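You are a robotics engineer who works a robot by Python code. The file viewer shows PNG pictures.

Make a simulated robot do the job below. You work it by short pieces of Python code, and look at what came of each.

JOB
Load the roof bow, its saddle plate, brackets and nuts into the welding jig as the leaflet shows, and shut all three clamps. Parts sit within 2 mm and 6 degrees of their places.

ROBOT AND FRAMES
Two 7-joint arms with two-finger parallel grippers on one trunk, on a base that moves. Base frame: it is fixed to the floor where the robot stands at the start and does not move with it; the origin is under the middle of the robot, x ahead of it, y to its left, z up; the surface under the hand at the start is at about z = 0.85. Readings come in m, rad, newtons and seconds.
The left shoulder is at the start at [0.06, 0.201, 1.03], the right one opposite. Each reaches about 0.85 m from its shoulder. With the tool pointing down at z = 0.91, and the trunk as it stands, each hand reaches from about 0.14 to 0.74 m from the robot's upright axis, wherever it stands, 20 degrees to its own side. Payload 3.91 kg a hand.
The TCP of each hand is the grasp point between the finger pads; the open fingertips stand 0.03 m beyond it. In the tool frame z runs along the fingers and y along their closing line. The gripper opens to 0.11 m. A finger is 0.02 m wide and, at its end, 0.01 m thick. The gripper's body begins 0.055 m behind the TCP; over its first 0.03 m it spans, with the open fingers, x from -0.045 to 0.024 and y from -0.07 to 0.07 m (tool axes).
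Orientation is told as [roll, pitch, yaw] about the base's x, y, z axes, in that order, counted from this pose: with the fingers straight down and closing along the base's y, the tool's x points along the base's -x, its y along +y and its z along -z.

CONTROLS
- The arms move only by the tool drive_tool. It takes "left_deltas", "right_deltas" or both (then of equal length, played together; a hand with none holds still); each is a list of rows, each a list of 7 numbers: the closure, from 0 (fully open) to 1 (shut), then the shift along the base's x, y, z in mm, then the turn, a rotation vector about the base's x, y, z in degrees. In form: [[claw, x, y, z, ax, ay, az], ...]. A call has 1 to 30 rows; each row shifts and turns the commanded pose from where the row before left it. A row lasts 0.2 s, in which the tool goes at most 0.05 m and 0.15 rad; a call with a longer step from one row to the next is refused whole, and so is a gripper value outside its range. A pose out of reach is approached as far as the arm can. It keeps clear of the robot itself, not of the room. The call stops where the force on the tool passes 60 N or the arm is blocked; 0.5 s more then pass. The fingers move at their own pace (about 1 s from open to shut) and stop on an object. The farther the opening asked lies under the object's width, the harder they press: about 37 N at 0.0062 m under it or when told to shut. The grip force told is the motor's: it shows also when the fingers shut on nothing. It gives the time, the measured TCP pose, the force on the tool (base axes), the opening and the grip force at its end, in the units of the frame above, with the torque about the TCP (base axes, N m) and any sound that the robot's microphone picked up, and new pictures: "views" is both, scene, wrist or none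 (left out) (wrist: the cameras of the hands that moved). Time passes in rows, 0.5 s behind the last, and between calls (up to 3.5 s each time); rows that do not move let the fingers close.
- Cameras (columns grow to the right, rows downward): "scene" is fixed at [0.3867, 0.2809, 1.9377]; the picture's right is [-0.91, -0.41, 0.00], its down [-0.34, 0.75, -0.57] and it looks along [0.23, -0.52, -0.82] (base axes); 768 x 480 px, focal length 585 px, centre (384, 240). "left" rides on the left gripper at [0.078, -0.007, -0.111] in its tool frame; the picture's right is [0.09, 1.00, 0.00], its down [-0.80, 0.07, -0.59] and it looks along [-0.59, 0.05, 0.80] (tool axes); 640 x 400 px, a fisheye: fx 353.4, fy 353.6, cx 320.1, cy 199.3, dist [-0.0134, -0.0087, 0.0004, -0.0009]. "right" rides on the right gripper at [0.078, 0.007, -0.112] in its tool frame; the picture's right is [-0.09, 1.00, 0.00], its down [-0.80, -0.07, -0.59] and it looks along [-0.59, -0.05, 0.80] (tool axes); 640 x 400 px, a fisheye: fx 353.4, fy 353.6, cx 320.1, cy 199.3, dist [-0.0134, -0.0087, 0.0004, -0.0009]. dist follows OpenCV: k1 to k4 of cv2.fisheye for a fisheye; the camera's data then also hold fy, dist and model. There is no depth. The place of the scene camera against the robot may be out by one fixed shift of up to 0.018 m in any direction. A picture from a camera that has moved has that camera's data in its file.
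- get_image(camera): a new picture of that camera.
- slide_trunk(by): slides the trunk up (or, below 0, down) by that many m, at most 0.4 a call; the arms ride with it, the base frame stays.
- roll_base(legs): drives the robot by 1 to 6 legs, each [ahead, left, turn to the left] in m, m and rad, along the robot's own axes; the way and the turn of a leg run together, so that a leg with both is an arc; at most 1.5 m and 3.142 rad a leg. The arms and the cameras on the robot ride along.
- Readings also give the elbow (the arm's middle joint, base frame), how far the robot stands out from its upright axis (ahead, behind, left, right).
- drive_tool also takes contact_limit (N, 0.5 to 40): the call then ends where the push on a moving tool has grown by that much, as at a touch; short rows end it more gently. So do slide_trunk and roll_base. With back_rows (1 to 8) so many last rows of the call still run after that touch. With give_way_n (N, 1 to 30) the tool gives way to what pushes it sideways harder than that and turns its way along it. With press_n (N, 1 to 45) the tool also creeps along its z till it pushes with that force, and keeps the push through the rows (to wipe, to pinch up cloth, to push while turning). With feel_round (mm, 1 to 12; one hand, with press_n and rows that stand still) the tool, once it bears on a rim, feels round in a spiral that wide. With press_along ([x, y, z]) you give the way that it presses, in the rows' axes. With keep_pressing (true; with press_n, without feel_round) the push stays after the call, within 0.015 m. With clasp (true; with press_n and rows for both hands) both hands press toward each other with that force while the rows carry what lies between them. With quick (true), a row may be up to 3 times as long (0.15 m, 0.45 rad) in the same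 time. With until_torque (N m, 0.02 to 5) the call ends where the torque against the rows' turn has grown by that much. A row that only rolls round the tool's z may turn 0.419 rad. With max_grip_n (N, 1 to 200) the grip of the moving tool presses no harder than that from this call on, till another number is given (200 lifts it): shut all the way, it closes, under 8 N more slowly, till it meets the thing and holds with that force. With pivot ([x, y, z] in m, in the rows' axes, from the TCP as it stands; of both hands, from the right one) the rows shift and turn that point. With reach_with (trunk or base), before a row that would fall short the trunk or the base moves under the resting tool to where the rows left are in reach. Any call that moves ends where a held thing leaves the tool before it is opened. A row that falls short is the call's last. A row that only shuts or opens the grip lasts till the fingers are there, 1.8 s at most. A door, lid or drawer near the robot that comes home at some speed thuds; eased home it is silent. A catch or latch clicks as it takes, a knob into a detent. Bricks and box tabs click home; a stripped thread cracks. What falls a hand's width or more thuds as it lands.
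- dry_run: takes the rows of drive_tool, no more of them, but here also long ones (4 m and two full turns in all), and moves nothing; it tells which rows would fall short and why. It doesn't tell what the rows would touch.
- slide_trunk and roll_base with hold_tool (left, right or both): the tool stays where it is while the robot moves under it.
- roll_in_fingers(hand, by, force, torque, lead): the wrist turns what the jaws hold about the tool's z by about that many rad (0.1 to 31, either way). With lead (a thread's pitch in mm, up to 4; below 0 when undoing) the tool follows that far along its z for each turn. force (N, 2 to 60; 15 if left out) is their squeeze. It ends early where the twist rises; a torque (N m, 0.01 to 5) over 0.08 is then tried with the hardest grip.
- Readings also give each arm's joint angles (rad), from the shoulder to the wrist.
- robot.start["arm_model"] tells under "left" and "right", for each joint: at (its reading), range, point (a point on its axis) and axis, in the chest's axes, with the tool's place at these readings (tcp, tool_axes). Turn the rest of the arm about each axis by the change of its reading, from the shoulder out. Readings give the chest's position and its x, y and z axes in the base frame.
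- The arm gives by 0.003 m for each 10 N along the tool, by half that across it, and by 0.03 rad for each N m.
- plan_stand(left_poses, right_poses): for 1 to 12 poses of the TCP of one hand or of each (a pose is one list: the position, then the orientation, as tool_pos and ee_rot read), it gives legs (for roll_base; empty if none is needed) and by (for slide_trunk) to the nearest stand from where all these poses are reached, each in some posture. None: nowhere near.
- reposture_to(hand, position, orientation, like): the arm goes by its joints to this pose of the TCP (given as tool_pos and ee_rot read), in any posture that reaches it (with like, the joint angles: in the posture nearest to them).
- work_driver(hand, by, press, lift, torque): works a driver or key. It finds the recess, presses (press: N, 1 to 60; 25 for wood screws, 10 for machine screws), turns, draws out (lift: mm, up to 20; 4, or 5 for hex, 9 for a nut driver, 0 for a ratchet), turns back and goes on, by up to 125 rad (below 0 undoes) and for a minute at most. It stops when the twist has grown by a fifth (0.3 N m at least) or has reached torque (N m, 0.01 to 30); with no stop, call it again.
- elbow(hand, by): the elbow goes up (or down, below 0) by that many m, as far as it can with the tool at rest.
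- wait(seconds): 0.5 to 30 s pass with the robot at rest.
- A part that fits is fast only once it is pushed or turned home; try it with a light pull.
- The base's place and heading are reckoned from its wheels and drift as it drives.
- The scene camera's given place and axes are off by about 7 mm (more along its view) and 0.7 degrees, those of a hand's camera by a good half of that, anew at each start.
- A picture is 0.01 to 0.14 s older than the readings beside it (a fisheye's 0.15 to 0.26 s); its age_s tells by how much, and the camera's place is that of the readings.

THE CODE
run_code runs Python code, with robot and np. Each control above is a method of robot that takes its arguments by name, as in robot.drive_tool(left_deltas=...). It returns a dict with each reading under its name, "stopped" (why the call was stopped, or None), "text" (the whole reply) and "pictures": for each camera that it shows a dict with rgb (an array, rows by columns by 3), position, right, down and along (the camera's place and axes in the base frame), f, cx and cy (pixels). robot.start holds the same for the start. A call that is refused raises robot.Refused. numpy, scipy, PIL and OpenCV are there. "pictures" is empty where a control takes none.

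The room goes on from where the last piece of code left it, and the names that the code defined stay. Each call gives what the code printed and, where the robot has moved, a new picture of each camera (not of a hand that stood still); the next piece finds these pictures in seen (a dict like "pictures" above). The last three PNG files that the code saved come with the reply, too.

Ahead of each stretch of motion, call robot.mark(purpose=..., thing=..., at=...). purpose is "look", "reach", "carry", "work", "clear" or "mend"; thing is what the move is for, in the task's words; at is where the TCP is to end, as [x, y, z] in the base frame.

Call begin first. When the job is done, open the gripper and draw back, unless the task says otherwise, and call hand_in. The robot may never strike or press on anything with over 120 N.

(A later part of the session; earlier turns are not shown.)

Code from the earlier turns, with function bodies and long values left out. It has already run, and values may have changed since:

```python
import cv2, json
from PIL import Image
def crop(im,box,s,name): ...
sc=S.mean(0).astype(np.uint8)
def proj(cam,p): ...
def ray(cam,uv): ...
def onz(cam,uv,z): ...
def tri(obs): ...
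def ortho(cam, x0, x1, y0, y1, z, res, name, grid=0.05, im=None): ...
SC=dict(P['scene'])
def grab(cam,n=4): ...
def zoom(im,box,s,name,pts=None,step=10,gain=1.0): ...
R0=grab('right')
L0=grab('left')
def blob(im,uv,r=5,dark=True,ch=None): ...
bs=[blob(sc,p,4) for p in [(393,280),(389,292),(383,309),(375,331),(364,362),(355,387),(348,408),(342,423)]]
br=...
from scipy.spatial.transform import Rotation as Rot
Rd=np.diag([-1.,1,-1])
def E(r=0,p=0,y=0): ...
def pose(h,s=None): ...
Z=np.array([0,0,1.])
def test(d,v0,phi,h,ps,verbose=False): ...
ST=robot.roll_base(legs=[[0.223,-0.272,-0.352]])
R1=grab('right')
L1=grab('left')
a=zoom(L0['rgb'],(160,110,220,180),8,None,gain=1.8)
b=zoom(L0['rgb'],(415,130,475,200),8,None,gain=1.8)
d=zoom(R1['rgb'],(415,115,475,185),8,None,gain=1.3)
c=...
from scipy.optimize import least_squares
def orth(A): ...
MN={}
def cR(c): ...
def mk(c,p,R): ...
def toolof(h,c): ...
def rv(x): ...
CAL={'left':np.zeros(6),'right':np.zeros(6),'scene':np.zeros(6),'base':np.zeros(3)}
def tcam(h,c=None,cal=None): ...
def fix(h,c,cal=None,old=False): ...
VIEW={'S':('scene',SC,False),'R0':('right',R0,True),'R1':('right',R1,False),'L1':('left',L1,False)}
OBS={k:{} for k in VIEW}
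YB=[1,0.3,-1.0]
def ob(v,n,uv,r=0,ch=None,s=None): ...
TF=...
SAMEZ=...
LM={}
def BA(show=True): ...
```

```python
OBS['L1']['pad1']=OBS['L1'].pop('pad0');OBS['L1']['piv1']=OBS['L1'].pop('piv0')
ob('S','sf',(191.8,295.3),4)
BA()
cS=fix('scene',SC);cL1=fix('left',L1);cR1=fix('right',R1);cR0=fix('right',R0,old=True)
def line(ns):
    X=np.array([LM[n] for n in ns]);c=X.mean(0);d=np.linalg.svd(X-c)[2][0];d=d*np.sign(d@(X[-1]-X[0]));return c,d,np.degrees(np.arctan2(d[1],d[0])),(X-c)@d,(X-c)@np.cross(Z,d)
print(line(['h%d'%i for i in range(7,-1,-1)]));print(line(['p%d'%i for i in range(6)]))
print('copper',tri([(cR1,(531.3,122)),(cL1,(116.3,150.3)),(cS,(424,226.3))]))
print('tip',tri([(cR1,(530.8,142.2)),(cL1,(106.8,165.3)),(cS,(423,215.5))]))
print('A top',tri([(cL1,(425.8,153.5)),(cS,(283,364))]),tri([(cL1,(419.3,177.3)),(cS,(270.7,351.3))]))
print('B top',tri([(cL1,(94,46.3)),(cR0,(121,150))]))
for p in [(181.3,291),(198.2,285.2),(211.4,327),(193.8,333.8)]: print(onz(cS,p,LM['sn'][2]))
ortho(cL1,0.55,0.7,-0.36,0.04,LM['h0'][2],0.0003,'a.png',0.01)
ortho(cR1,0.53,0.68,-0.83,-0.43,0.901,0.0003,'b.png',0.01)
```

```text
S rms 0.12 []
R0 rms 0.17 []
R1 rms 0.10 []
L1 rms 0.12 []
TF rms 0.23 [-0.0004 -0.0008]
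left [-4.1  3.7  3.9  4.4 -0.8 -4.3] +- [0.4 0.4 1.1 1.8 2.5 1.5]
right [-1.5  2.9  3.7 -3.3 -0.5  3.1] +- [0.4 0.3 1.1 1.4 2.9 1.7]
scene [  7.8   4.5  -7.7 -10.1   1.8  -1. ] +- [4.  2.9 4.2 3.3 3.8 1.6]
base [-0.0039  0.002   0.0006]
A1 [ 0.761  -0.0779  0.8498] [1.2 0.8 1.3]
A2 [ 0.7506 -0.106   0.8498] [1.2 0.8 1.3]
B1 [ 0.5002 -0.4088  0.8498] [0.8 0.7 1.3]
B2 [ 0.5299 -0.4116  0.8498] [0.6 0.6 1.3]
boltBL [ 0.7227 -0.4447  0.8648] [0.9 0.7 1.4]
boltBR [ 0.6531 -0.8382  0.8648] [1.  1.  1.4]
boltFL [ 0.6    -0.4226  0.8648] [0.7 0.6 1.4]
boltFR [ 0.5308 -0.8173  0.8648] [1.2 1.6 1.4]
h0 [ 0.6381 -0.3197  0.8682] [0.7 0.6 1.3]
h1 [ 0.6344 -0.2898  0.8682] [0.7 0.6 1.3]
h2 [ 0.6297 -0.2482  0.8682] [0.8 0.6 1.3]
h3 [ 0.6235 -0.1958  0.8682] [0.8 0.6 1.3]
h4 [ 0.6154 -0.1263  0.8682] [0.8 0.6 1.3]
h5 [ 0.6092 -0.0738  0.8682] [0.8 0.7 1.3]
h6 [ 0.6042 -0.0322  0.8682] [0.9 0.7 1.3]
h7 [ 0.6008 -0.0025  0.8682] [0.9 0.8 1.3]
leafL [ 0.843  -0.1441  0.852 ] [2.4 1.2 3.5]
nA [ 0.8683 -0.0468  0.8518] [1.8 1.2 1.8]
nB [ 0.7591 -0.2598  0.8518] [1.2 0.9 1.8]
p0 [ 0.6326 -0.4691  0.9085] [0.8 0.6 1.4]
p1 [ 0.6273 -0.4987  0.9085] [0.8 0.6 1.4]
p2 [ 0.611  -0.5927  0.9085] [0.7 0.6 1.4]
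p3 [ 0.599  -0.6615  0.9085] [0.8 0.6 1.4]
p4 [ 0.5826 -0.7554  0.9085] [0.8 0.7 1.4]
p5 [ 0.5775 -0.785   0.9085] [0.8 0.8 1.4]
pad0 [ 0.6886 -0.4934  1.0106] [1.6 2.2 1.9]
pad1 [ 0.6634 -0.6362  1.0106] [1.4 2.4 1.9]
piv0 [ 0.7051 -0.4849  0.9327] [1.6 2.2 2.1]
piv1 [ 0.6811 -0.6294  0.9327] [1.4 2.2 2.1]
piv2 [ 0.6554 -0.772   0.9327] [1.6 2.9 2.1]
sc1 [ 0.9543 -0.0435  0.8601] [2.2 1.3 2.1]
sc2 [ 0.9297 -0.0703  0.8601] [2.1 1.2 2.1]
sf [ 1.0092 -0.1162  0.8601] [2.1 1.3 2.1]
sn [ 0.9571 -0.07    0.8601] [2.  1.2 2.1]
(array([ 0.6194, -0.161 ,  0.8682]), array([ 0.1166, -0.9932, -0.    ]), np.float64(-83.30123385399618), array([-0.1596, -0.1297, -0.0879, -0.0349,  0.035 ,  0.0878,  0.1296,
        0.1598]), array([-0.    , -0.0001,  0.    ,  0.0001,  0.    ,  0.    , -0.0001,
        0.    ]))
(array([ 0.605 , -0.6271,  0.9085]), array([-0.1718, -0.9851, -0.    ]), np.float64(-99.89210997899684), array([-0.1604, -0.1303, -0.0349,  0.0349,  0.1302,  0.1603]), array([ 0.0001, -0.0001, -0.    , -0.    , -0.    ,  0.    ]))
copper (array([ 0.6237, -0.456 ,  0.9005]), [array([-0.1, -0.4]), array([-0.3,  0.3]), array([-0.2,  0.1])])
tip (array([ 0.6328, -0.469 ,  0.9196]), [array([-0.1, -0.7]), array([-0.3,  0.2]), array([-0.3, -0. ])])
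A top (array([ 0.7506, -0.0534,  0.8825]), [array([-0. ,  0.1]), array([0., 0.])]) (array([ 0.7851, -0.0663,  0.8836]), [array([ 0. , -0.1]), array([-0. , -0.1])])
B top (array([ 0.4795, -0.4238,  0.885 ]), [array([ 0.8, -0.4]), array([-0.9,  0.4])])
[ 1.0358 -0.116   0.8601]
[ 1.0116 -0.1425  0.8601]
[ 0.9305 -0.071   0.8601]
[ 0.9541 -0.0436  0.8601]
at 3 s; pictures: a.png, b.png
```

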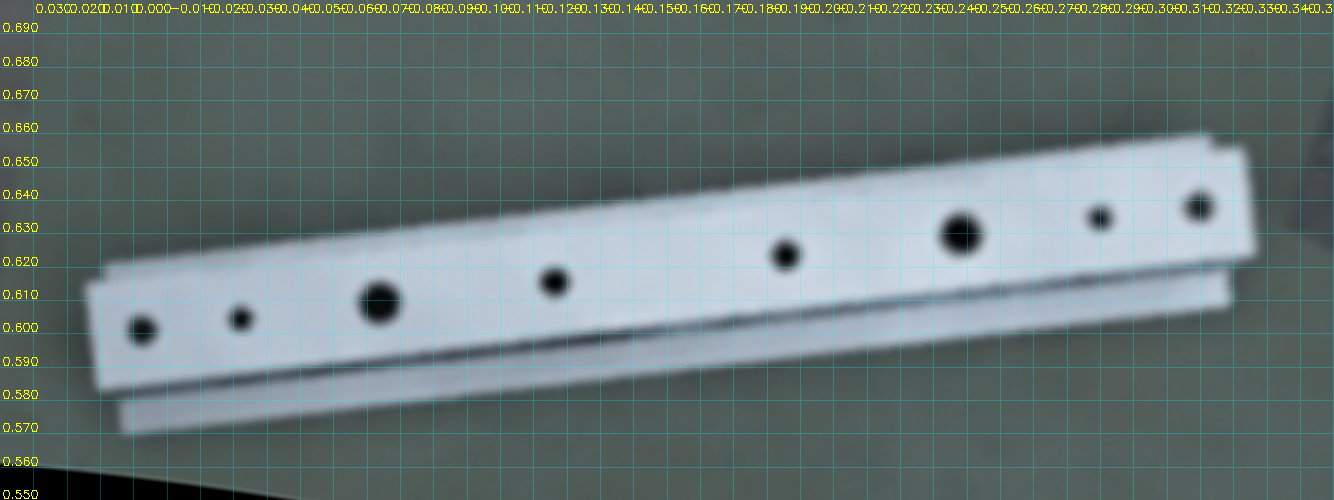

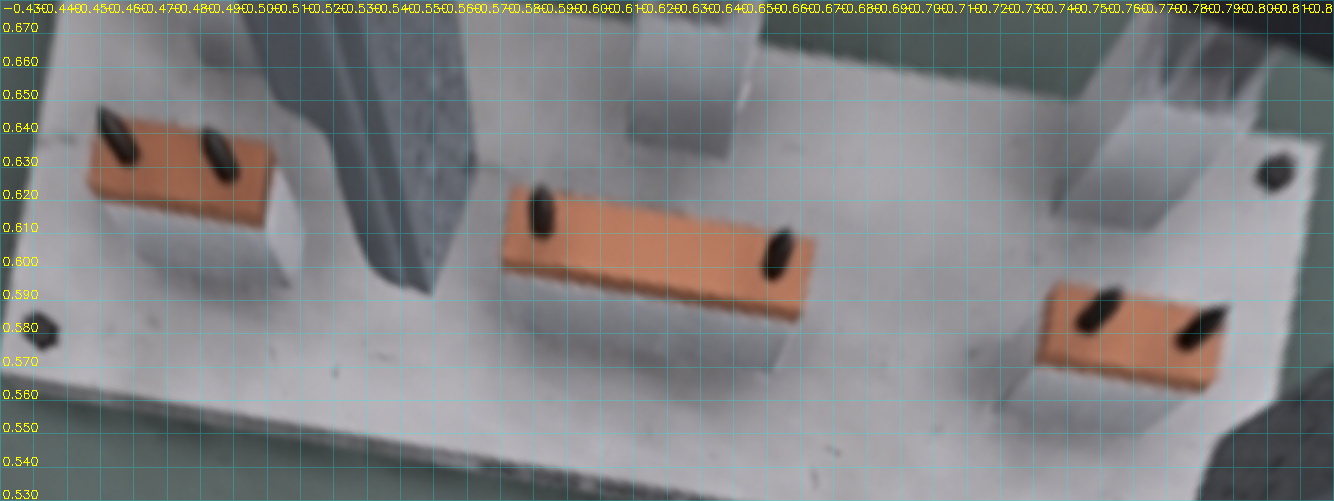

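```python
CLAW={'left':0.,'right':0.}
def cur(h):
    c=robot.get_image(camera=h)['pictures'][h];p,T=toolof(h,c);return p,Rot.from_matrix(T@Rd)
CMD={h:cur(h) for h in ('left','right')}
def path(h,wps,start=None,blend=0.04):
    p0,r0=start or cur(h)
    K=[np.r_[p0,0,0,0,CLAW[h]]]
    for p,r,c in wps:
        K.append(np.r_[p,(r*r0.inv()).as_rotvec(),K[-1][6] if c is None else c])
    K=np.array(K);D=[K[0]]
    for i in range(1,len(K)-1):
        a=np.linalg.norm(K[i,:3]-K[i-1,:3]);b=np.linalg.norm(K[i+1,:3]-K[i,:3])
        A=K[i]+(K[i-1]-K[i])*min(0.5,blend/max(a,1e-6));B=K[i]+(K[i+1]-K[i])*min(0.5,blend/max(b,1e-6))
        for t in np.linspace(0,1,12): D.append((1-t)**2*A+2*t*(1-t)*K[i]+t*t*B)
    D.append(K[-1]);return np.array(D),r0
def plan(left=None,right=None,v=0.042,w=0.125,blend=0.04,nmin=2,tail=0,start={}):
    Ps={};n=nmin
    for h,wps in (('left',left),('right',right)):
        if wps is None: continue
        D,r0=path(h,wps,start.get(h),blend);d=np.diff(D,axis=0)
        s=np.r_[0,np.cumsum(np.maximum(np.maximum(np.linalg.norm(d[:,:3],axis=1)/v,np.linalg.norm(d[:,3:6],axis=1)/w),1e-6))]
        Ps[h]=(D,r0,s);n=max(n,int(np.ceil(s[-1]+(2 if s[-1]>2 else 1))))
    wt=np.array([min(1,(i+1)/3,(n-i)/3) for i in range(n)]);t=np.r_[0,np.cumsum(wt)]/wt.sum()
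    out={}
    for h,(D,r0,s) in Ps.items():
        Q=np.array([np.interp(t*s[-1],s,D[:,k]) for k in range(7)]).T
        rows=[[Q[i+1,6],*((Q[i+1,:3]-Q[i,:3])*1000),*(Rot.from_rotvec(Q[i+1,3:6])*Rot.from_rotvec(Q[i,3:6]).inv()).as_rotvec(degrees=True)] for i in range(n)]
        rows+=[[Q[-1,6],0,0,0,0,0,0]]*tail
        out[h+'_deltas']=[[float(x) for x in r] for r in rows]
    return out
def rep(hs):
    print('t',ST['t'],'stopped',ST['stopped'])
    known=('t:','left_','right_','trunk travel','robot x','stands out','chest ')
    for l in ST['text'].split('\n'):
        if not l.startswith(known) or 'mean' in l: print('  >',l)
    for h in hs:
        p,r=cur(h)
        print(h,'pos',p,'rpy',np.round(r.as_euler('xyz',degrees=True),2),'| cmd',CMD[h][0],np.round(CMD[h][1].as_euler('xyz',degrees=True),2),'| read',ST[h+'_tool_pos'])
        print('   F',ST[h+'_force'],'T',ST[h+'_torque'],'gap',ST[h+'_finger_gap'],'grip',ST[h+'_grip_force'],'elbow',ST[h+'_elbow'],'q',ST[h+'_joint angles'])
def run(rows,**kw):
    global ST
    ST=robot.drive_tool(**rows,**kw)
    hs=[k.split('_')[0] for k in rows]
    for h in hs:
        p,r=CMD[h]
        for x in rows[h+'_deltas']: p=p+np.array(x[1:4])/1000;r=Rot.from_rotvec(x[4:],degrees=True)*r
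        CMD[h]=(p,r);CLAW[h]=rows[h+'_deltas'][-1][0]
    rep(hs)
def dry(rows): print('rows',len(list(rows.values())[0]),robot.dry_run(**rows)['text'])
def tz(r): return r.apply([0,0,-1.])
bc,bd,bh,_,_=line(['h%d'%i for i in range(7,-1,-1)])
rL=E(0,-18,bh);tipL=bc-0.02*bd-0.0125*Z;gL=tipL-0.03*tz(rL)
dB=LM['B2']-LM['B1'];dB/=np.linalg.norm(dB);hB=np.degrees(np.arctan2(dB[1],dB[0]))
rR=E(0,0,hB-90);gR=LM['B1']-0.0192*dB;gR[2]=0.848+0.019+0.03
print(gL,gR,hB)
rows=plan(left=[(gL+[0,0,0.06],rL,0.47)],right=[([0.485,-0.46,1.03],E(0,0,-75),0.6),(gR+[0,0,0.055],rR,0.72)])
dry(rows)
robot.mark(purpose='reach',thing='roof bow (left hand) and bracket (right hand)',at=[float(x) for x in gL])
run(rows)
L2=grab('left');R2=grab('right');S2=grab('scene')
```

```text
[ 0.616  -0.132   0.8842] [ 0.4811 -0.407   0.897 ] -5.428438818705455
rows 13 every row is in reach
t 6.3 stopped None
  > left joints allow a turn about the tool's z of: [1.396, -4.712]
  > right joints allow a turn about the tool's z of: [1.571, -6.109]
left pos [ 0.6141 -0.1311  0.9457] rpy [  0.   -17.83 -83.08] | cmd [ 0.616  -0.132   0.9442] [  0.  -18.  -83.3] | read [0.6141, -0.1317, 0.9456]
   F [-0.2, 0.5, 0.0] T [0.01, 0.01, -0.02] gap 0.0601 grip 0.1 elbow [0.3693, -0.0358, 1.3429] q [0.115, 0.117, -0.318, 2.047, 0.04, 0.826, -1.58]
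right pos [ 0.48   -0.404   0.9519] rpy [ -0.09  -0.36 -95.57] | cmd [ 0.4811 -0.407   0.952 ] [  0.     0.   -95.43] | read [0.481, -0.405, 0.9524]
   F [0.5, 0.2, 0.0] T [0.0, 0.01, -0.02] gap 0.0319 grip 0.0 elbow [0.2905, -0.5799, 1.3303] q [-0.529, 0.539, 0.26, 1.948, -0.469, 0.981, 2.412]
at 6 s; pictures: scene, right, left
```

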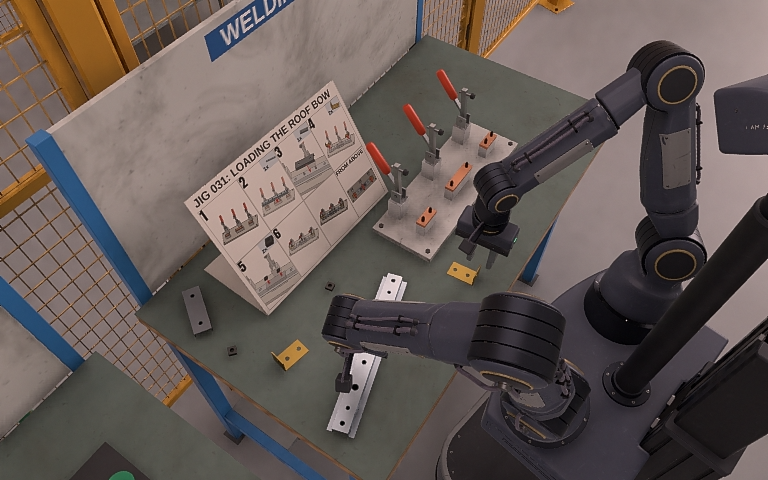

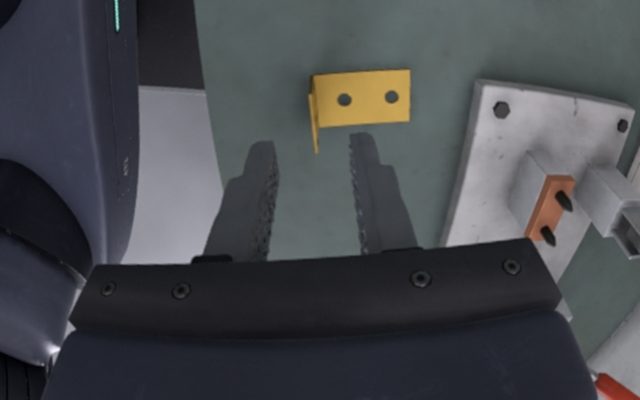

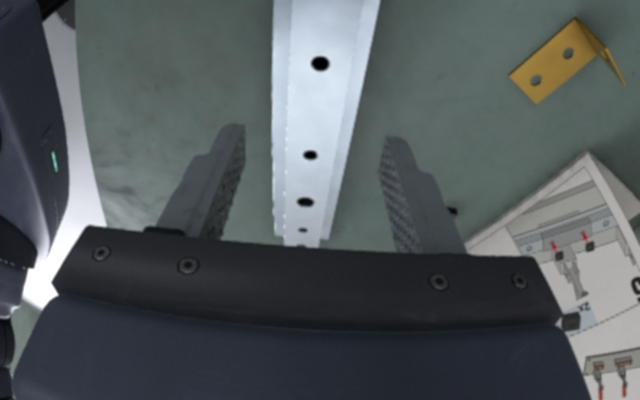

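```python
for h in ('left','right'):
    p,r=cur(h);print(h,p,r.as_euler('xyz',degrees=True))
L2=grab('left');R2=grab('right');S2=grab('scene')
def addview(v,h,c,items):
    VIEW[v]=(h,c,False);OBS[v]={};cc=fix(h,c)
    for n,r in items.items():
        uv=proj(cc,LM[n]);q=blob(c['rgb'],uv,r,ch=YB if n[0] in 'AB' else None)
        OBS[v][n]=(q,0.35);print(n,np.round(uv,1),np.round(q-uv,1))
addview('L2','left',L2,{'h4':13,'h3':11,'h2':11,'h1':7,'A1':10,'A2':10})
addview('R2','right',R2,{'B1':11,'B2':11,'boltFL':13,'boltBL':9})
zoom(R2['rgb'],(480,140,640,270),7,'a.png',[proj(fix('right',R2),LM[n]+dz*Z) for n in ('p0','p1') for dz in (-0.008,0,0.011)])
zoom(S2['rgb'],(440,150,540,290),8,'b.png',gain=1.8)
crop(L2['rgb'][::-1,::-1],(0,0,200,260),4,'c.png')
```

```text
left [ 0.6141 -0.1311  0.9457] [  0.0004 -17.8316 -83.0804]
right [ 0.48   -0.404   0.9519] [ -0.0928  -0.3568 -95.5722]
h4 [323.1  63.2] [-3.2 -0. ]
h3 [312.8 154.1] [-2.8  0.6]
h2 [307.7 200.9] [-2.7  0.8]
h1 [304.7 228.8] [-2.1  1. ]
A1 [567.8  53.1] [-0.2 -0.3]
A2 [535.7  79.8] [-0.3  0. ]
B1 [347.9  99.5] [-4.  -0.2]
B2 [394.7  96.8] [-3.5 -0.4]
boltFL [503.6 109.6] [-2.8 -0.3]
boltBL [623.  125.9] [-0.8 -0.4]
at 6 s; pictures: a.png, b.png, c.png
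```

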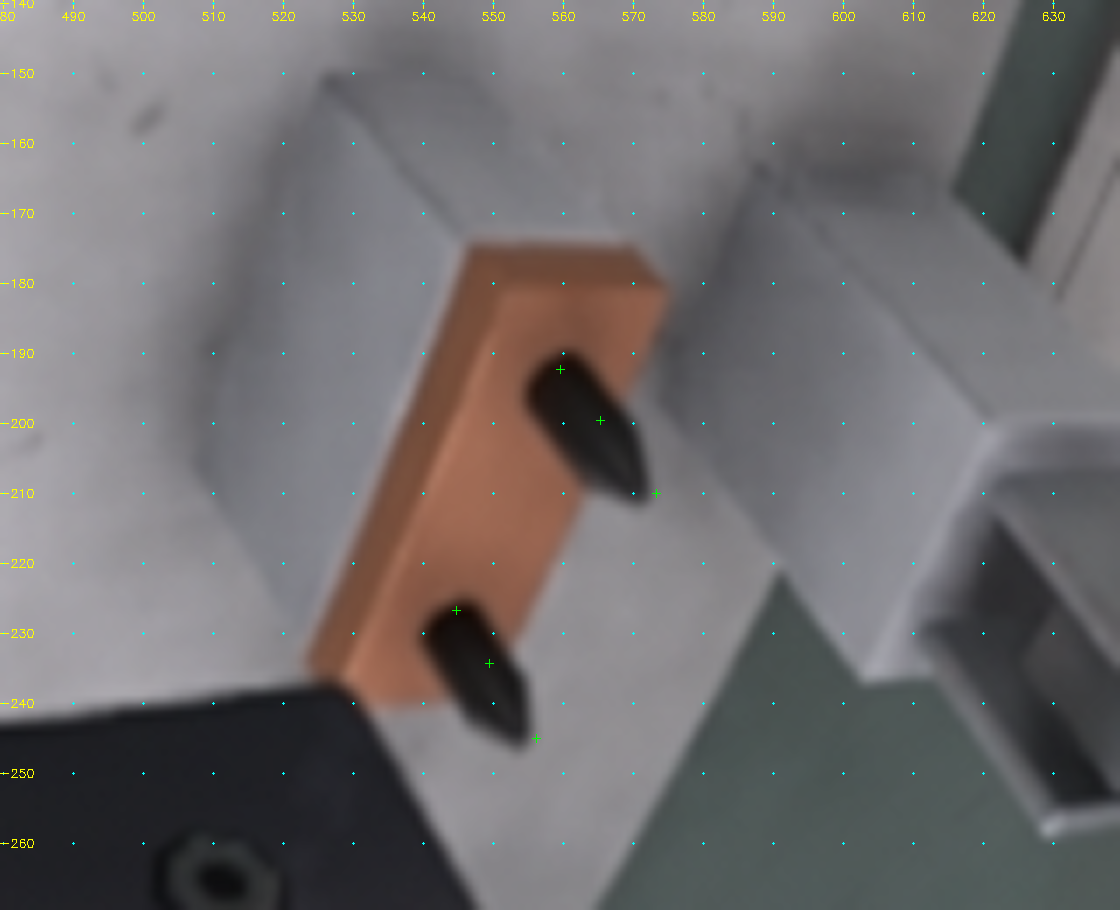

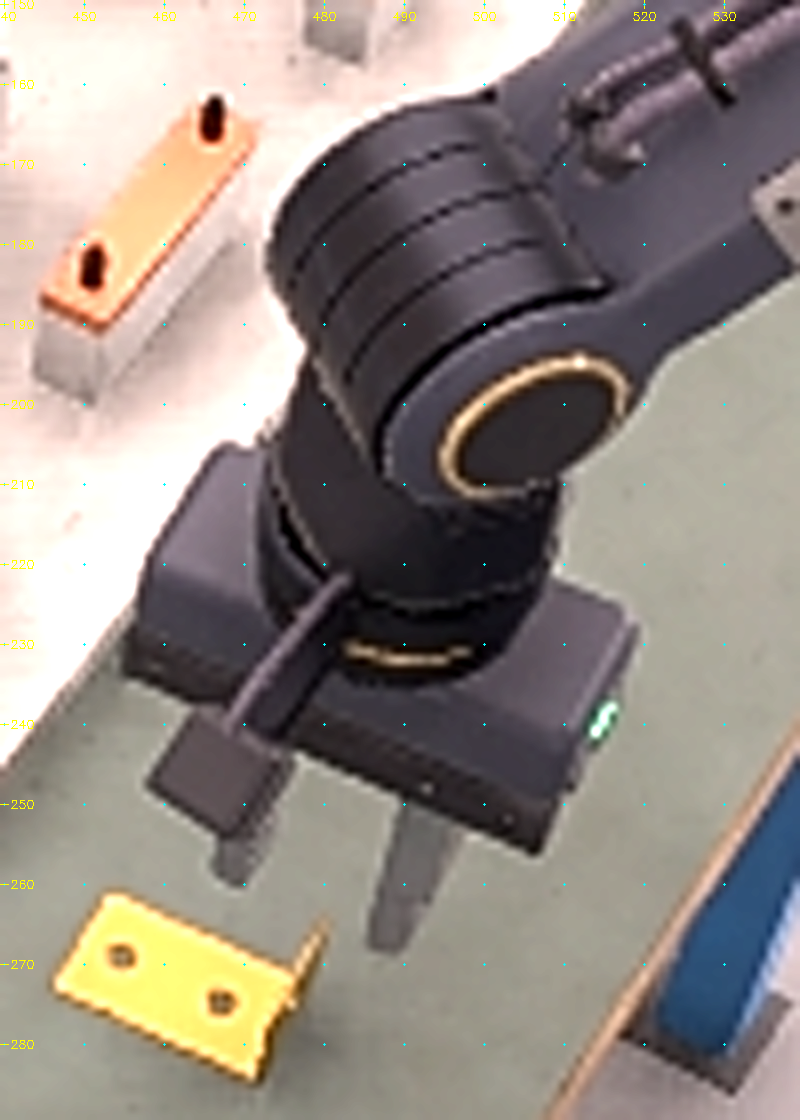

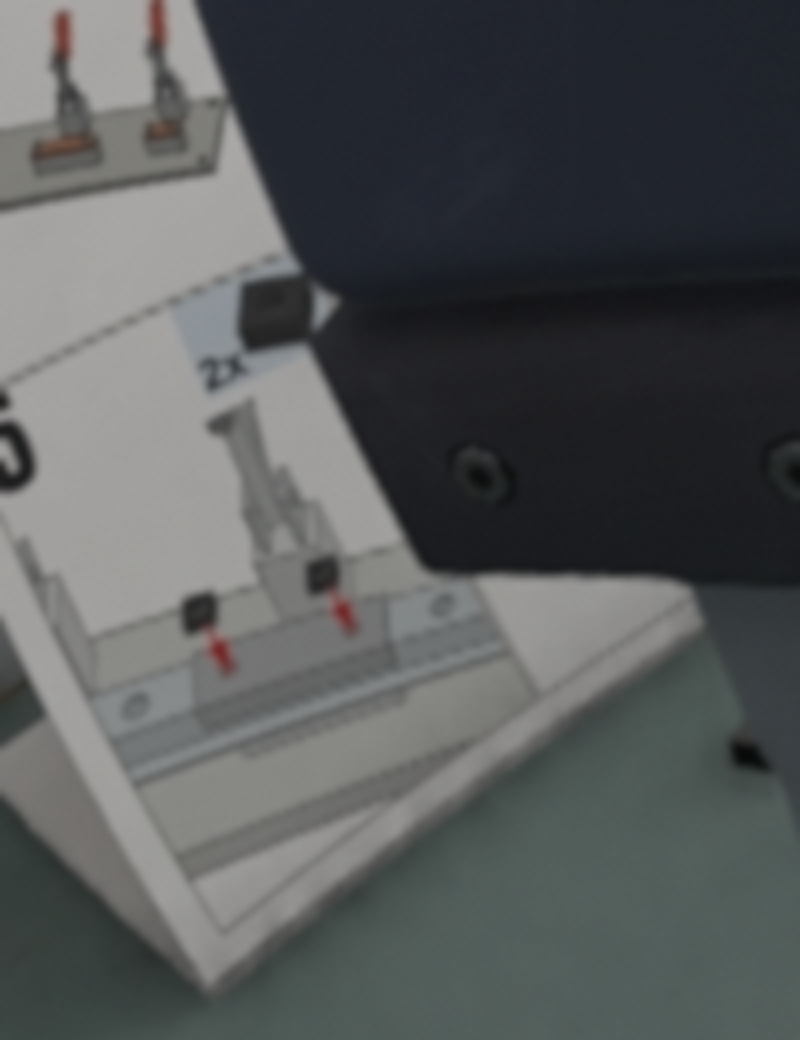

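```python
ob('R2','p0',(563.8,200.3));ob('R2','p1',(548,235.5))
BA()
```

```text
S rms 0.15 []
R0 rms 0.23 []
R1 rms 0.15 []
L1 rms 0.22 []
L2 rms 0.21 []
R2 rms 0.32 []
TF rms 0.35 [-0.0004 -0.0003]
left [-4.7  3.9  4.2  5.1  3.6 -4.1] +- [0.3 0.2 0.9 0.7 0.8 1. ]
right [-1.8  2.7  3.5 -4.4  3.9  0.8] +- [0.3 0.3 0.8 0.9 1.7 1.2]
scene [ 9.4  2.1 -7.5 -8.3  4.6 -0.6] +- [3.9 2.7 4.  3.1 3.5 1.2]
base [-0.0029  0.0031 -0.002 ]
A1 [ 0.7593 -0.0775  0.8504] [0.5 0.4 0.8]
A2 [ 0.7489 -0.1055  0.8504] [0.5 0.4 0.8]
B1 [ 0.4982 -0.4074  0.8504] [0.3 0.3 0.8]
B2 [ 0.5282 -0.4104  0.8504] [0.2 0.3 0.8]
boltBL [ 0.7214 -0.4433  0.8647] [0.5 0.4 0.8]
boltBR [ 0.6518 -0.8363  0.8647] [0.8 0.8 0.8]
boltFL [ 0.5984 -0.4216  0.8647] [0.3 0.3 0.8]
boltFR [ 0.5295 -0.8156  0.8647] [1.  1.5 0.8]
h0 [ 0.6363 -0.3188  0.8686] [0.3 0.3 0.7]
h1 [ 0.6326 -0.289   0.8686] [0.2 0.3 0.7]
h2 [ 0.6278 -0.2476  0.8686] [0.2 0.3 0.7]
h3 [ 0.6217 -0.1954  0.8686] [0.2 0.3 0.7]
h4 [ 0.6138 -0.1261  0.8686] [0.2 0.3 0.7]
h5 [ 0.6076 -0.0737  0.8686] [0.3 0.3 0.7]
h6 [ 0.6027 -0.0322  0.8686] [0.4 0.4 0.7]
h7 [ 0.5993 -0.0025  0.8686] [0.4 0.4 0.7]
leafL [ 0.8413 -0.1439  0.8509] [2.2 1.  3.3]
nA [ 0.8658 -0.0467  0.8518] [1.3 0.9 1.4]
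nB [ 0.7569 -0.259   0.8518] [0.9 0.7 1.3]
p0 [ 0.6314 -0.4684  0.9086] [0.4 0.4 0.8]
p1 [ 0.626  -0.498   0.9086] [0.4 0.4 0.8]
p2 [ 0.6097 -0.5916  0.9085] [0.5 0.5 0.8]
p3 [ 0.5978 -0.6603  0.9085] [0.5 0.5 0.8]
p4 [ 0.5816 -0.754   0.9085] [0.7 0.6 0.8]
p5 [ 0.5766 -0.7835  0.9085] [0.7 0.7 0.8]
pad0 [ 0.6876 -0.4932  1.0095] [1.5 2.1 1.7]
pad1 [ 0.6625 -0.6352  1.0095] [1.3 2.3 1.6]
piv0 [ 0.7039 -0.4846  0.9315] [1.5 2.1 1.8]
piv1 [ 0.68   -0.6286  0.9315] [1.3 2.2 1.8]
piv2 [ 0.6543 -0.7708  0.9315] [1.5 2.8 1.8]
sc1 [ 0.9526 -0.0435  0.8584] [1.8 0.9 1.7]
sc2 [ 0.9281 -0.0702  0.8584] [1.7 0.9 1.8]
sf [ 1.0076 -0.1161  0.8584] [1.7 1.  1.8]
sn [ 0.9555 -0.07    0.8584] [1.6 0.8 1.7]
at 6 s; pictures: none, as the robot has not moved
```

```python
bc,bd,bh,_,_=line(['h%d'%i for i in range(7,-1,-1)])
rL=E(0,-18,bh);tipL=bc-0.02*bd-0.012*Z;gL=tipL-0.03*tz(rL)
dB=LM['B2']-LM['B1'];dB/=np.linalg.norm(dB);hB=np.degrees(np.arctan2(dB[1],dB[0]))
cR2=fix('right',R2)
print('upright top',onz(cR2,(310.5,94),0.8845),onz(cR2,(316.5,153),0.8845))
rR=E(0,0,hB-90);gR=LM['B1']-0.0192*dB;gR[2]=0.849+0.019+0.03
print(gL,bh,gR,hB)
run(plan(left=[(gL,rL,None)],right=[(gR,rR,None)],v=0.02))
L3=grab('left');R3=grab('right')
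addview('L3','left',L3,{'h4':16,'h3':13,'A1':10,'A2':10})
addview('R3','right',R3,{'B1':11,'B2':14,'boltFL':15})
```

```text
upright top [ 0.4813 -0.3884  0.8845] [ 0.4777 -0.4237  0.8845]
[ 0.6143 -0.1316  0.8851] -83.34812516034171 [ 0.4791 -0.4056  0.898 ] -5.572849129972597
t 7.8 stopped None
  > left joints allow a turn about the tool's z of: [1.396, -5.585]
  > right joints allow a turn about the tool's z of: [1.92, -5.934]
left pos [ 0.614  -0.1321  0.8849] rpy [  0.13 -18.3  -83.6 ] | cmd [ 0.6162 -0.1325  0.8837] [  0.   -18.17 -83.57] | read [0.6138, -0.1334, 0.8855]
   F [-0.3, 0.2, -0.1] T [0.04, 0.0, 0.02] gap 0.0601 grip 0.0 elbow [0.4185, -0.0421, 1.3307] q [0.211, 0.269, -0.304, 2.101, 0.157, 0.632, -1.752]
right pos [ 0.4782 -0.409   0.8985] rpy [  0.     0.24 -95.52] | cmd [ 0.4802 -0.4085  0.8981] [  0.09   0.36 -95.43] | read [0.4797, -0.4074, 0.8971]
   F [-0.6, -0.5, 0.5] T [0.03, -0.02, 0.0] gap 0.0319 grip 0.1 elbow [0.32, -0.5753, 1.3151] q [-0.503, 0.646, 0.227, 2.018, -0.564, 0.808, 2.475]
h4 [315.5 144.6] [ 3.6 -3.4]
h3 [306.1 234.8] [ 2.5 -3.2]
A1 [618.1 114.4] [ 0.5 -1.7]
A2 [577.4 144.9] [ 0.9 -2.1]
B1 [353.2 128.4] [ 6.7 16.1]
B2 [413.6 124.9] [ 8.3 13.3]
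boltFL [545.8 141.9] [-1.7  3.2]
at 8 s; pictures: scene, right, left
```

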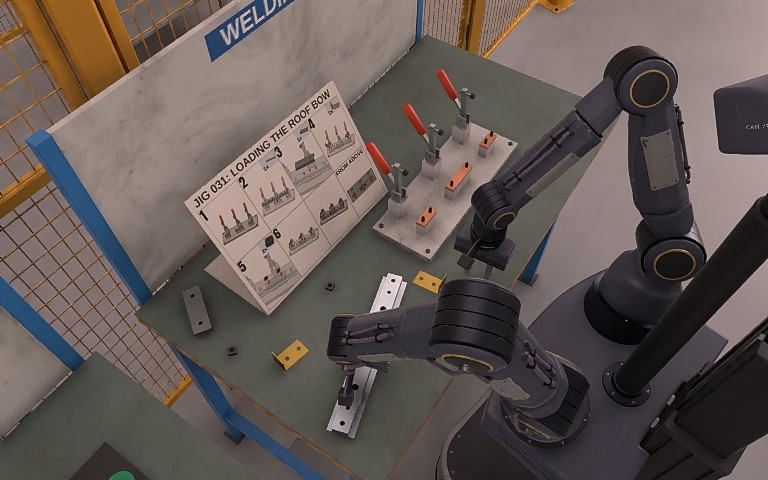

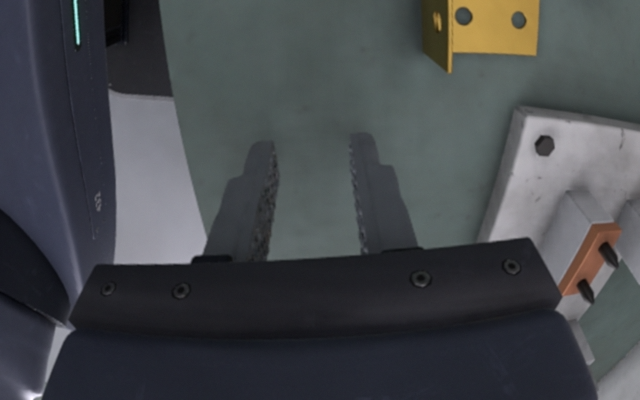

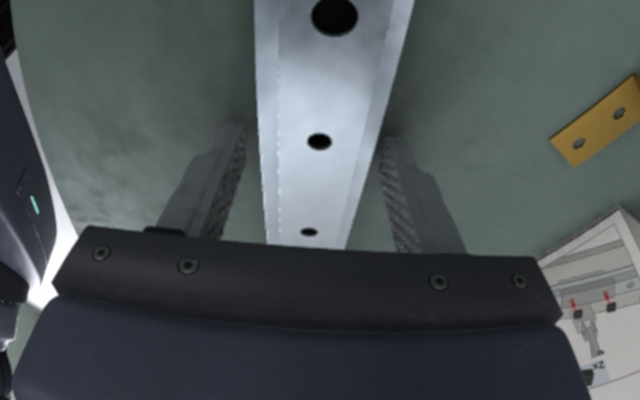

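```python
del OBS['R3']['B1'],OBS['R3']['B2']
S3=grab('scene');R3b=grab('right')
print(np.abs(R3b['rgb'].astype(float)-R3['rgb']).max())
VIEW['S3']=('scene',S3,False);OBS['S3']={}
ob('R3','Bb1',(464,16),13,YB);ob('R3','Bb2',(519,20),13,YB)
cR3=fix('right',R3);cS=fix('scene',SC)
for n in ('Bb1','Bb2'):
    p=onz(cR3,OBS['R3'][n][0],0.8504);print(p);ob('S3',n,proj(cS,p),4,YB)
zoom(R3['rgb'],(540,210,640,320),8,'a.png',[proj(cR3,LM[n]+dz*Z) for n in ('p0','p1') for dz in (-0.008,0,0.011)])
DV={}
def shift(c,d):
    # small pose error of a view, turned about the tool point
    Q=rv(d[3:]);o=c['position']+0.136*c['along'];return mk(c,o+Q@(c['position']-o)+d[:3],Q@cR(c))
def vcam(v):
    h,c,old=VIEW[v];return shift(fix(h,c,old=old),DV.get(v,np.zeros(6)))
KD=[('h0','h7',0.32),('p0','p5',0.32)]
def BA(show=True):
    names=sorted({n for o in OBS.values() for n in o})
    for n in names:
        if n not in LM:
            o=[(vcam(v),OBS[v][n][0]) for v in OBS if n in OBS[v]]
            LM[n]=tri(o)[0] if len(o)>1 else onz(*o[0],0.87)
    ix={n:i for i,n in enumerate(names)};hv=[v for v in OBS if VIEW[v][0]!='scene'];N=23+3*len(names)
    x0=np.concatenate([CAL['left'],CAL['right'],CAL['scene'],CAL['base'],[0,0],*[LM[n] for n in names],*[DV.get(v,np.zeros(6)) for v in hv]])
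    pre={v:([ix[n] for n in o],np.array([o[n][0] for n in o]),np.array([o[n][1] for n in o])[:,None]) for v,o in OBS.items() if o}
    def un(x): return {'left':x[:6],'right':x[6:12],'scene':x[12:18],'base':x[18:21]},x[23:N].reshape(-1,3),dict(zip(hv,x[N:].reshape(-1,6)))
    def f(x,rep=False):
        cal,X,dv=un(x);out=[]
        for v,(i,uv,s) in pre.items():
            h,c,old=VIEW[v];cc=fix(h,c,cal,old)
            if v in dv: cc=shift(cc,dv[v])
            e=proj(cc,X[i])-uv;out.append((e/s).ravel())
            if rep: print(v,'rms %.2f'%np.sqrt((e**2).mean()),np.round(dv.get(v,np.zeros(1))*1000,1),[(names[k],np.round(q,1).tolist()) for k,q in zip(i,e) if np.abs(q).max()>0.9])
        for v in hv: out.append(dv[v]/([0.0007]*3+[0.002]*3))
        tc={h:tcam(h,cal=cal) for h in ('left','right')}
        e=np.array([proj(tc[h],np.array(p)+[np.sign(p[0])*x[21],0,x[22]])-uv for h,p,uv in TF]);out.append(e.ravel()/0.4)
        if rep: print('TF rms %.2f'%np.sqrt((e**2).mean()),x[21:23])
        for h in ('left','right'): out.append(cal[h]/([0.003]*3+[0.005]*3))
        out.append(cal['scene']/([0.012]*3+[0.01]*3));out.append(cal['base']/[0.008,0.008,0.01]);out.append(x[21:23]/0.001)
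        for g in SAMEZ:
            z=np.array([X[ix[n],2] for n in g if n in ix])
            if len(z): out.append((z-z.mean())/0.0002)
        out.append([(np.linalg.norm(X[ix[a]]-X[ix[b]])-d)/0.0003 for a,b,d in KD])
        out.append((X.ravel()-x0[23:N])/0.5)
        return np.concatenate(out)
    s=least_squares(f,x0,x_scale=0.001,loss='soft_l1',f_scale=2.0,max_nfev=25)
    cal,X,dv=un(s.x);CAL.update(cal);DV.update(dv)
    sd=np.sqrt(np.diag(np.linalg.inv(s.jac.T@s.jac)))
    for n in names: LM[n]=X[ix[n]].copy()
    f(s.x,True)
    for k,i in (('left',0),('right',6),('scene',12)): print(k,np.round(CAL[k]*1000,1),'+-',np.round(sd[i:i+6]*1000,1))
    if show:
        for n in names:
            if show is True or any(n.startswith(q) for q in show): print(n,LM[n],np.round(sd[23+3*ix[n]:26+3*ix[n]]*1000,1))
SAMEZ[3]+=['Bb1','Bb2']
BA(['h','p','B'])
```

```text
8.0
[ 0.5565 -0.3581  0.8504]
[ 0.5862 -0.3604  0.8504]
S rms 0.12 [0.] []
R0 rms 0.19 [-0.   0.   0.2  0.7 -0.4  0. ] []
R1 rms 0.09 [-0.5  0.1 -0.1 -0.2  0.8  0.3] []
L1 rms 0.14 [-1.1  0.2  0.7  0.4  0.2 -1.5] []
L2 rms 0.07 [ 0.5  0.  -1.2  0.4 -0.  -0.2] []
R2 rms 0.13 [ 0.8 -0.8 -0.5 -0.1  0.5 -0.5] []
L3 rms 0.05 [-0.7 -0.5  0.5 -0.5  0.3  0. ] []
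R3 rms 0.06 [ 0.9  1.1  0.2  0.2 -0.4  0.9] []
S3 rms 0.07 [0.] []
TF rms 0.17 [-0.0004 -0.0005]
left [-4.3  3.7  4.1  4.8  0.2 -5.5] +- [0.3 0.4 1.  2.1 2.1 1.6]
right [-1.6  3.   3.7 -2.7  1.2  3. ] +- [0.4 0.4 1.  1.8 2.7 1.6]
scene [ 7.4  3.8 -4.5 -8.3  3.1 -0.9] +- [4.1 2.9 3.9 3.1 3.6 1.7]
B1 [ 0.4986 -0.4087  0.8495] [0.5 0.6 1.1]
B2 [ 0.5285 -0.4115  0.8495] [0.5 0.5 1. ]
Bb1 [ 0.5575 -0.3574  0.8495] [0.5 0.5 1.1]
Bb2 [ 0.5874 -0.3598  0.8495] [0.6 0.6 1.1]
h0 [ 0.6368 -0.3197  0.8677] [0.5 0.5 1. ]
h1 [ 0.6332 -0.2898  0.8677] [0.5 0.5 1. ]
h2 [ 0.6283 -0.2481  0.8677] [0.5 0.5 1. ]
h3 [ 0.6223 -0.1956  0.8676] [0.5 0.5 1. ]
h4 [ 0.6142 -0.1261  0.8677] [0.5 0.5 1. ]
h5 [ 0.608  -0.0734  0.8677] [0.6 0.5 1. ]
h6 [ 0.603  -0.0317  0.8677] [0.6 0.5 1. ]
h7 [ 0.5996 -0.0019  0.8677] [0.7 0.5 1. ]
p0 [ 0.6313 -0.4692  0.9086] [0.6 0.6 1.1]
p1 [ 0.6259 -0.4988  0.9086] [0.6 0.6 1.1]
p2 [ 0.6095 -0.5925  0.9086] [0.7 0.7 1.1]
p3 [ 0.5976 -0.6612  0.9086] [0.8 0.7 1.1]
p4 [ 0.5813 -0.7549  0.9086] [0.9 0.9 1.1]
p5 [ 0.5762 -0.7845  0.9086] [0.9 0.7 1.1]
pad0 [ 0.6876 -0.4939  1.0103] [1.6 2.2 1.8]
pad1 [ 0.6623 -0.6364  1.0103] [1.4 2.4 1.8]
piv0 [ 0.704  -0.4851  0.9323] [1.6 2.2 1.9]
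piv1 [ 0.6799 -0.6296  0.9323] [1.4 2.3 1.9]
piv2 [ 0.6541 -0.7722  0.9323] [1.7 2.9 1.9]
at 8 s; pictures: a.png
```

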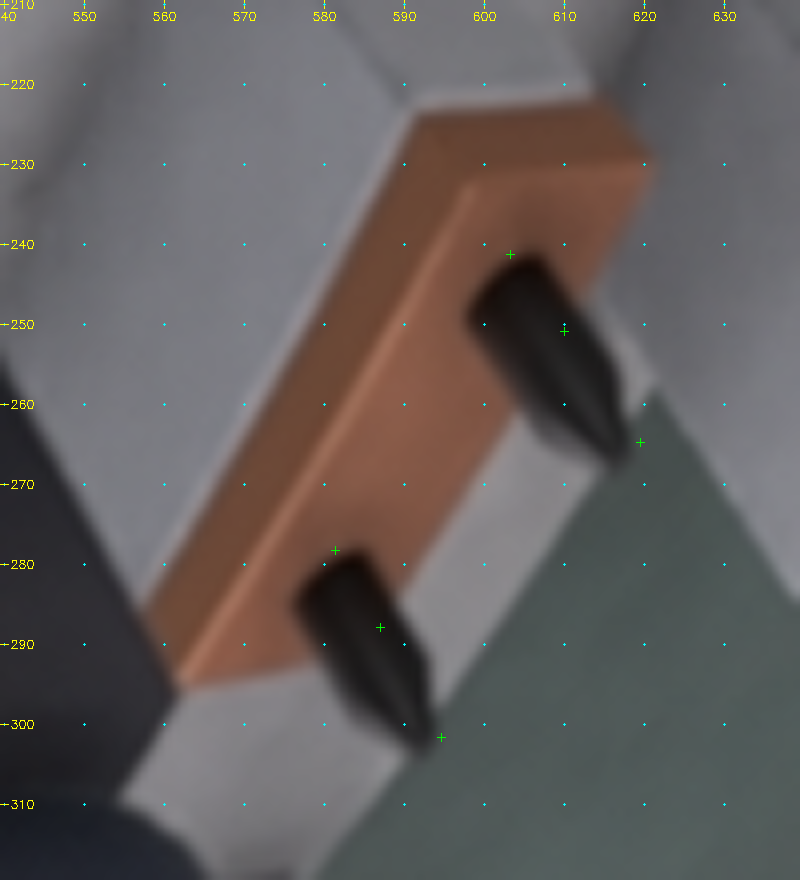

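```python
def cur(h):
    c=robot.get_image(camera=h)['pictures'][h];p,T=toolof(h,c);r=Rot.from_matrix(T@Rd)
    p2,r2=pose(h)
    if np.linalg.norm(p-p2)>0.005: print('readings differ',h,p,p2);return p,r
    return (p+p2)/2,Rot.from_rotvec((r2*r.inv()).as_rotvec()/2)*r
dB=LM['Bb2']-LM['Bb1'];dB/=np.linalg.norm(dB);hB=np.degrees(np.arctan2(dB[1],dB[0]))
rR=E(0,0,hB-90);gR=LM['Bb1']-0.019*dB;gR[2]=0.848+0.019+0.03
via=gR-0.047*np.cross(Z,dB)
print(gR,via,hB)
rows=plan(right=[(via,rR,None),(gR,rR,None)],v=0.02,blend=0.02)
n=len(rows['right_deltas'])
rows['left_deltas']=[[float(c),0,0,0,0,0,0] for c in list(np.linspace(0.55,0.74,n-2))+[1,1]]
robot.mark(purpose='reach',thing='bracket at its new place; grip the roof bow',at=[float(x) for x in gR])
run(rows)
L4=grab('left');R4=grab('right');S4=grab('scene')
```

```text
[ 0.5386 -0.3559  0.897 ] [ 0.5349 -0.4028  0.897 ] -4.509480563101449
t 10.0 stopped None
  > left joints allow a turn about the tool's z of: [1.396, -5.585]
  > right joints allow a turn about the tool's z of: [1.745, -5.934]
right pos [ 0.5382 -0.3543  0.896 ] rpy [ -0.01  -0.27 -94.73] | cmd [ 0.5399 -0.3562  0.8973] [  0.06   0.1  -94.48] | read [0.5382, -0.3545, 0.8958]
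   F [0.7, -0.6, -0.5] T [0.0, -0.01, 0.03] gap 0.0319 grip 0.0 elbow [0.3681, -0.5389, 1.2895] q [-0.576, 0.833, 0.244, 1.737, -0.553, 0.925, 2.478]
left pos [ 0.6138 -0.1318  0.8857] rpy [ -0.09 -18.38 -83.42] | cmd [ 0.6162 -0.1325  0.8837] [  0.   -18.17 -83.57] | read [0.6134, -0.1315, 0.8861]
   F [-1.3, 1.5, 2.2] T [-0.31, -0.13, -0.07] gap 0.0321 grip 36.3 elbow [0.4183, -0.0407, 1.3268] q [0.211, 0.269, -0.304, 2.098, 0.157, 0.639, -1.751]
at 10 s; pictures: scene, right, left
```

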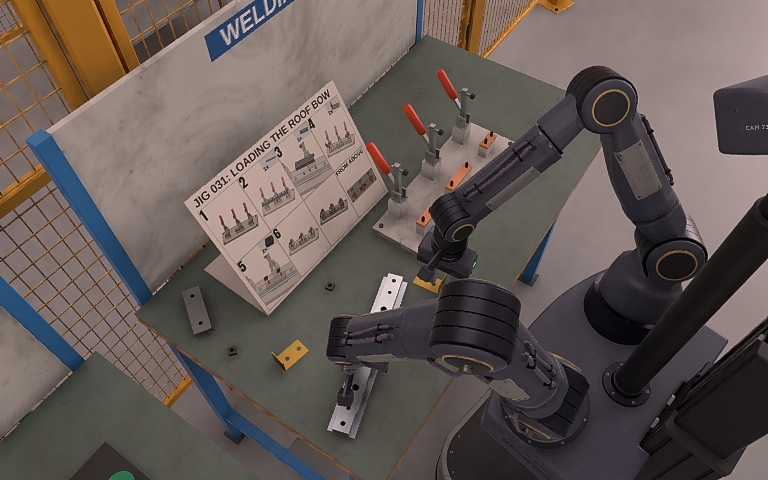

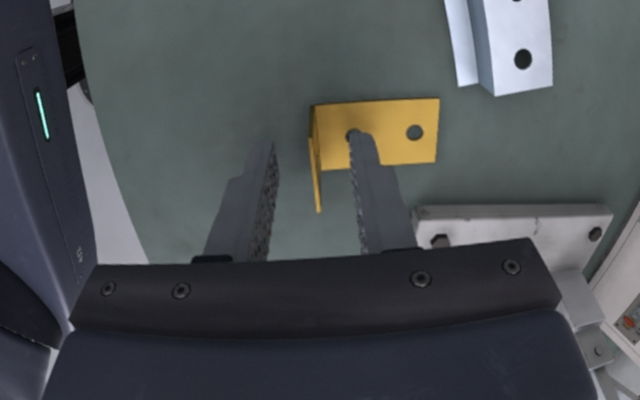

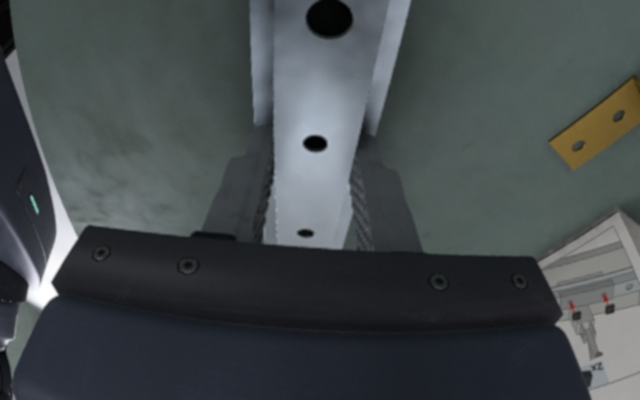

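```python
run({'right_deltas':[[0.85,0,0,0,0,0,0],[1,0,0,0,0,0,0]]})
R5=grab('right')
jc,jd,jh,_,_=line(['p%d'%i for i in range(6)]);ju=np.cross(Z,jd)
def J(u,s,z): 
    p=jc+u*ju+s*jd;p[2]=z;return p
print(jc,jd,ju,jh)
a=plan(right=[(gR+[-0.005,0,0.1],rR,None),(J(-0.085,0.17,1.0),E(0,0,-20),None),(J(0,0.27,0.99),E(0,0,jh+90),None)],blend=0.05)['right_deltas']
rLj=E(0,-18,jh)
hovL=J(-0.07,-0.02,0.957)-0.012*Z-0.03*tz(rLj)
b=plan(left=[(gL+[0,0,0.1],rL,None),(hovL,rLj,None)],blend=0.05,v=0.036)['left_deltas']
print(len(a),len(b))
zr=[1.,0,0,0,0,0,0]
n=9+len(b)
rows={'right_deltas':a+[zr]*(n-len(a)),'left_deltas':[zr]*9+b}
dry(rows)
```

```text
t 11.2 stopped None
  > left_mean force: [-0.95, 0.13, 2.86]
  > right_mean force: [-0.17, -0.02, 0.2]
  > right joints allow a turn about the tool's z of: [1.745, -5.934]
right pos [ 0.5392 -0.3539  0.8961] rpy [ -0.09  -0.26 -94.21] | cmd [ 0.5399 -0.3562  0.8973] [  0.06   0.1  -94.48] | read [0.5386, -0.3542, 0.8962]
   F [0.4, 0.4, 1.2] T [0.03, -0.02, -0.02] gap 0.0018 grip 37.1 elbow [0.3701, -0.5366, 1.2905] q [-0.574, 0.834, 0.246, 1.731, -0.553, 0.93, 2.47]
[ 0.6036 -0.6269  0.9086] [-0.1717 -0.9851  0.    ] [ 0.9851 -0.1717  0.    ] -99.88935017959484
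18 18
rows 27 every row is in reach
at 11 s; pictures: scene, right
```

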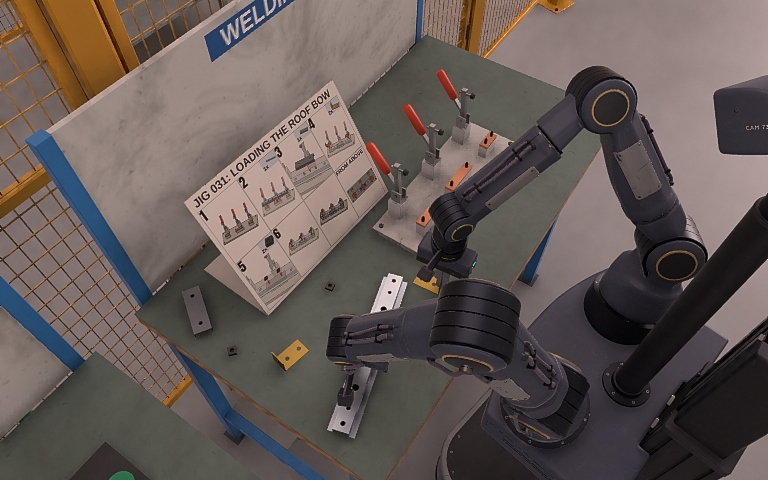

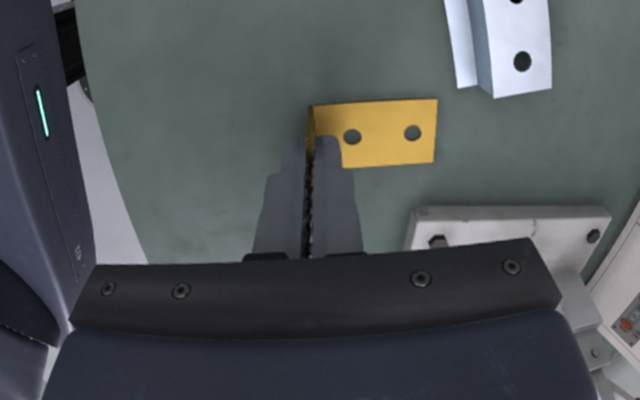

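```python
b=plan(left=[(gL+[0,0,0.05],rL,None),(gL+[-0.015,-0.035,0.095],E(0,-18,bh-4),None)],blend=0.03,v=0.025)['left_deltas']
rows={'right_deltas':a,'left_deltas':[zr]*(len(a)-len(b))+b}
robot.mark(purpose='carry',thing='roof bow to the jig (bracket held ready beside it)',at=[float(x) for x in J(0,-0.02,0.902)-0.012*Z-0.03*tz(rLj)])
run(rows)
L6=grab('left');R6=grab('right');S6=grab('scene')
for c in (L4,L6): print([blob(c['rgb'],p,r) for p,r in (((315,143),18),((305,233),12))])
for c in (R5,R6): print([blob(c['rgb'],p,r,ch=YB) for p,r in (((352,136),11),((412,133),13))])
```

```text
t 15.9 stopped None
  > left joints allow a turn about the tool's z of: [1.571, -4.363]
  > right joints allow a turn about the tool's z of: [3.491, -2.793]
right pos [ 0.5571 -0.8942  0.9915] rpy [  0.04   0.18 -10.2 ] | cmd [ 0.5579 -0.8951  0.9912] [  0.15   0.35 -10.16] | read [0.5568, -0.8944, 0.992]
   F [0.1, -0.3, -0.8] T [-0.02, 0.02, -0.01] gap 0.0018 grip 37.0 elbow [0.2817, -0.7491, 1.235] q [0.442, 0.719, 0.328, 0.948, -0.562, 1.449, -0.314]
left pos [ 0.5998 -0.1669  0.9793] rpy [  0.32 -17.66 -87.57] | cmd [ 0.6017 -0.1672  0.9781] [  0.16 -17.78 -87.64] | read [0.6001, -0.1673, 0.9793]
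   F [-0.4, 0.1, -4.4] T [0.1, 0.04, 0.02] gap 0.0321 grip 37.2 elbow [0.3443, -0.0303, 1.3444] q [0.024, 0.04, -0.243, 2.054, -0.026, 0.915, -1.45]
[array([314.918 , 143.1739]), array([305.2543, 232.8539])]
[array([314.9262, 143.377 ]), array([305.1117, 233.0625])]
[array([351.7388, 136.3488]), array([412.0791, 132.6613])]
[array([351.5789, 136.0621]), array([411.8861, 132.3248])]
at 16 s; pictures: scene, right, left
```

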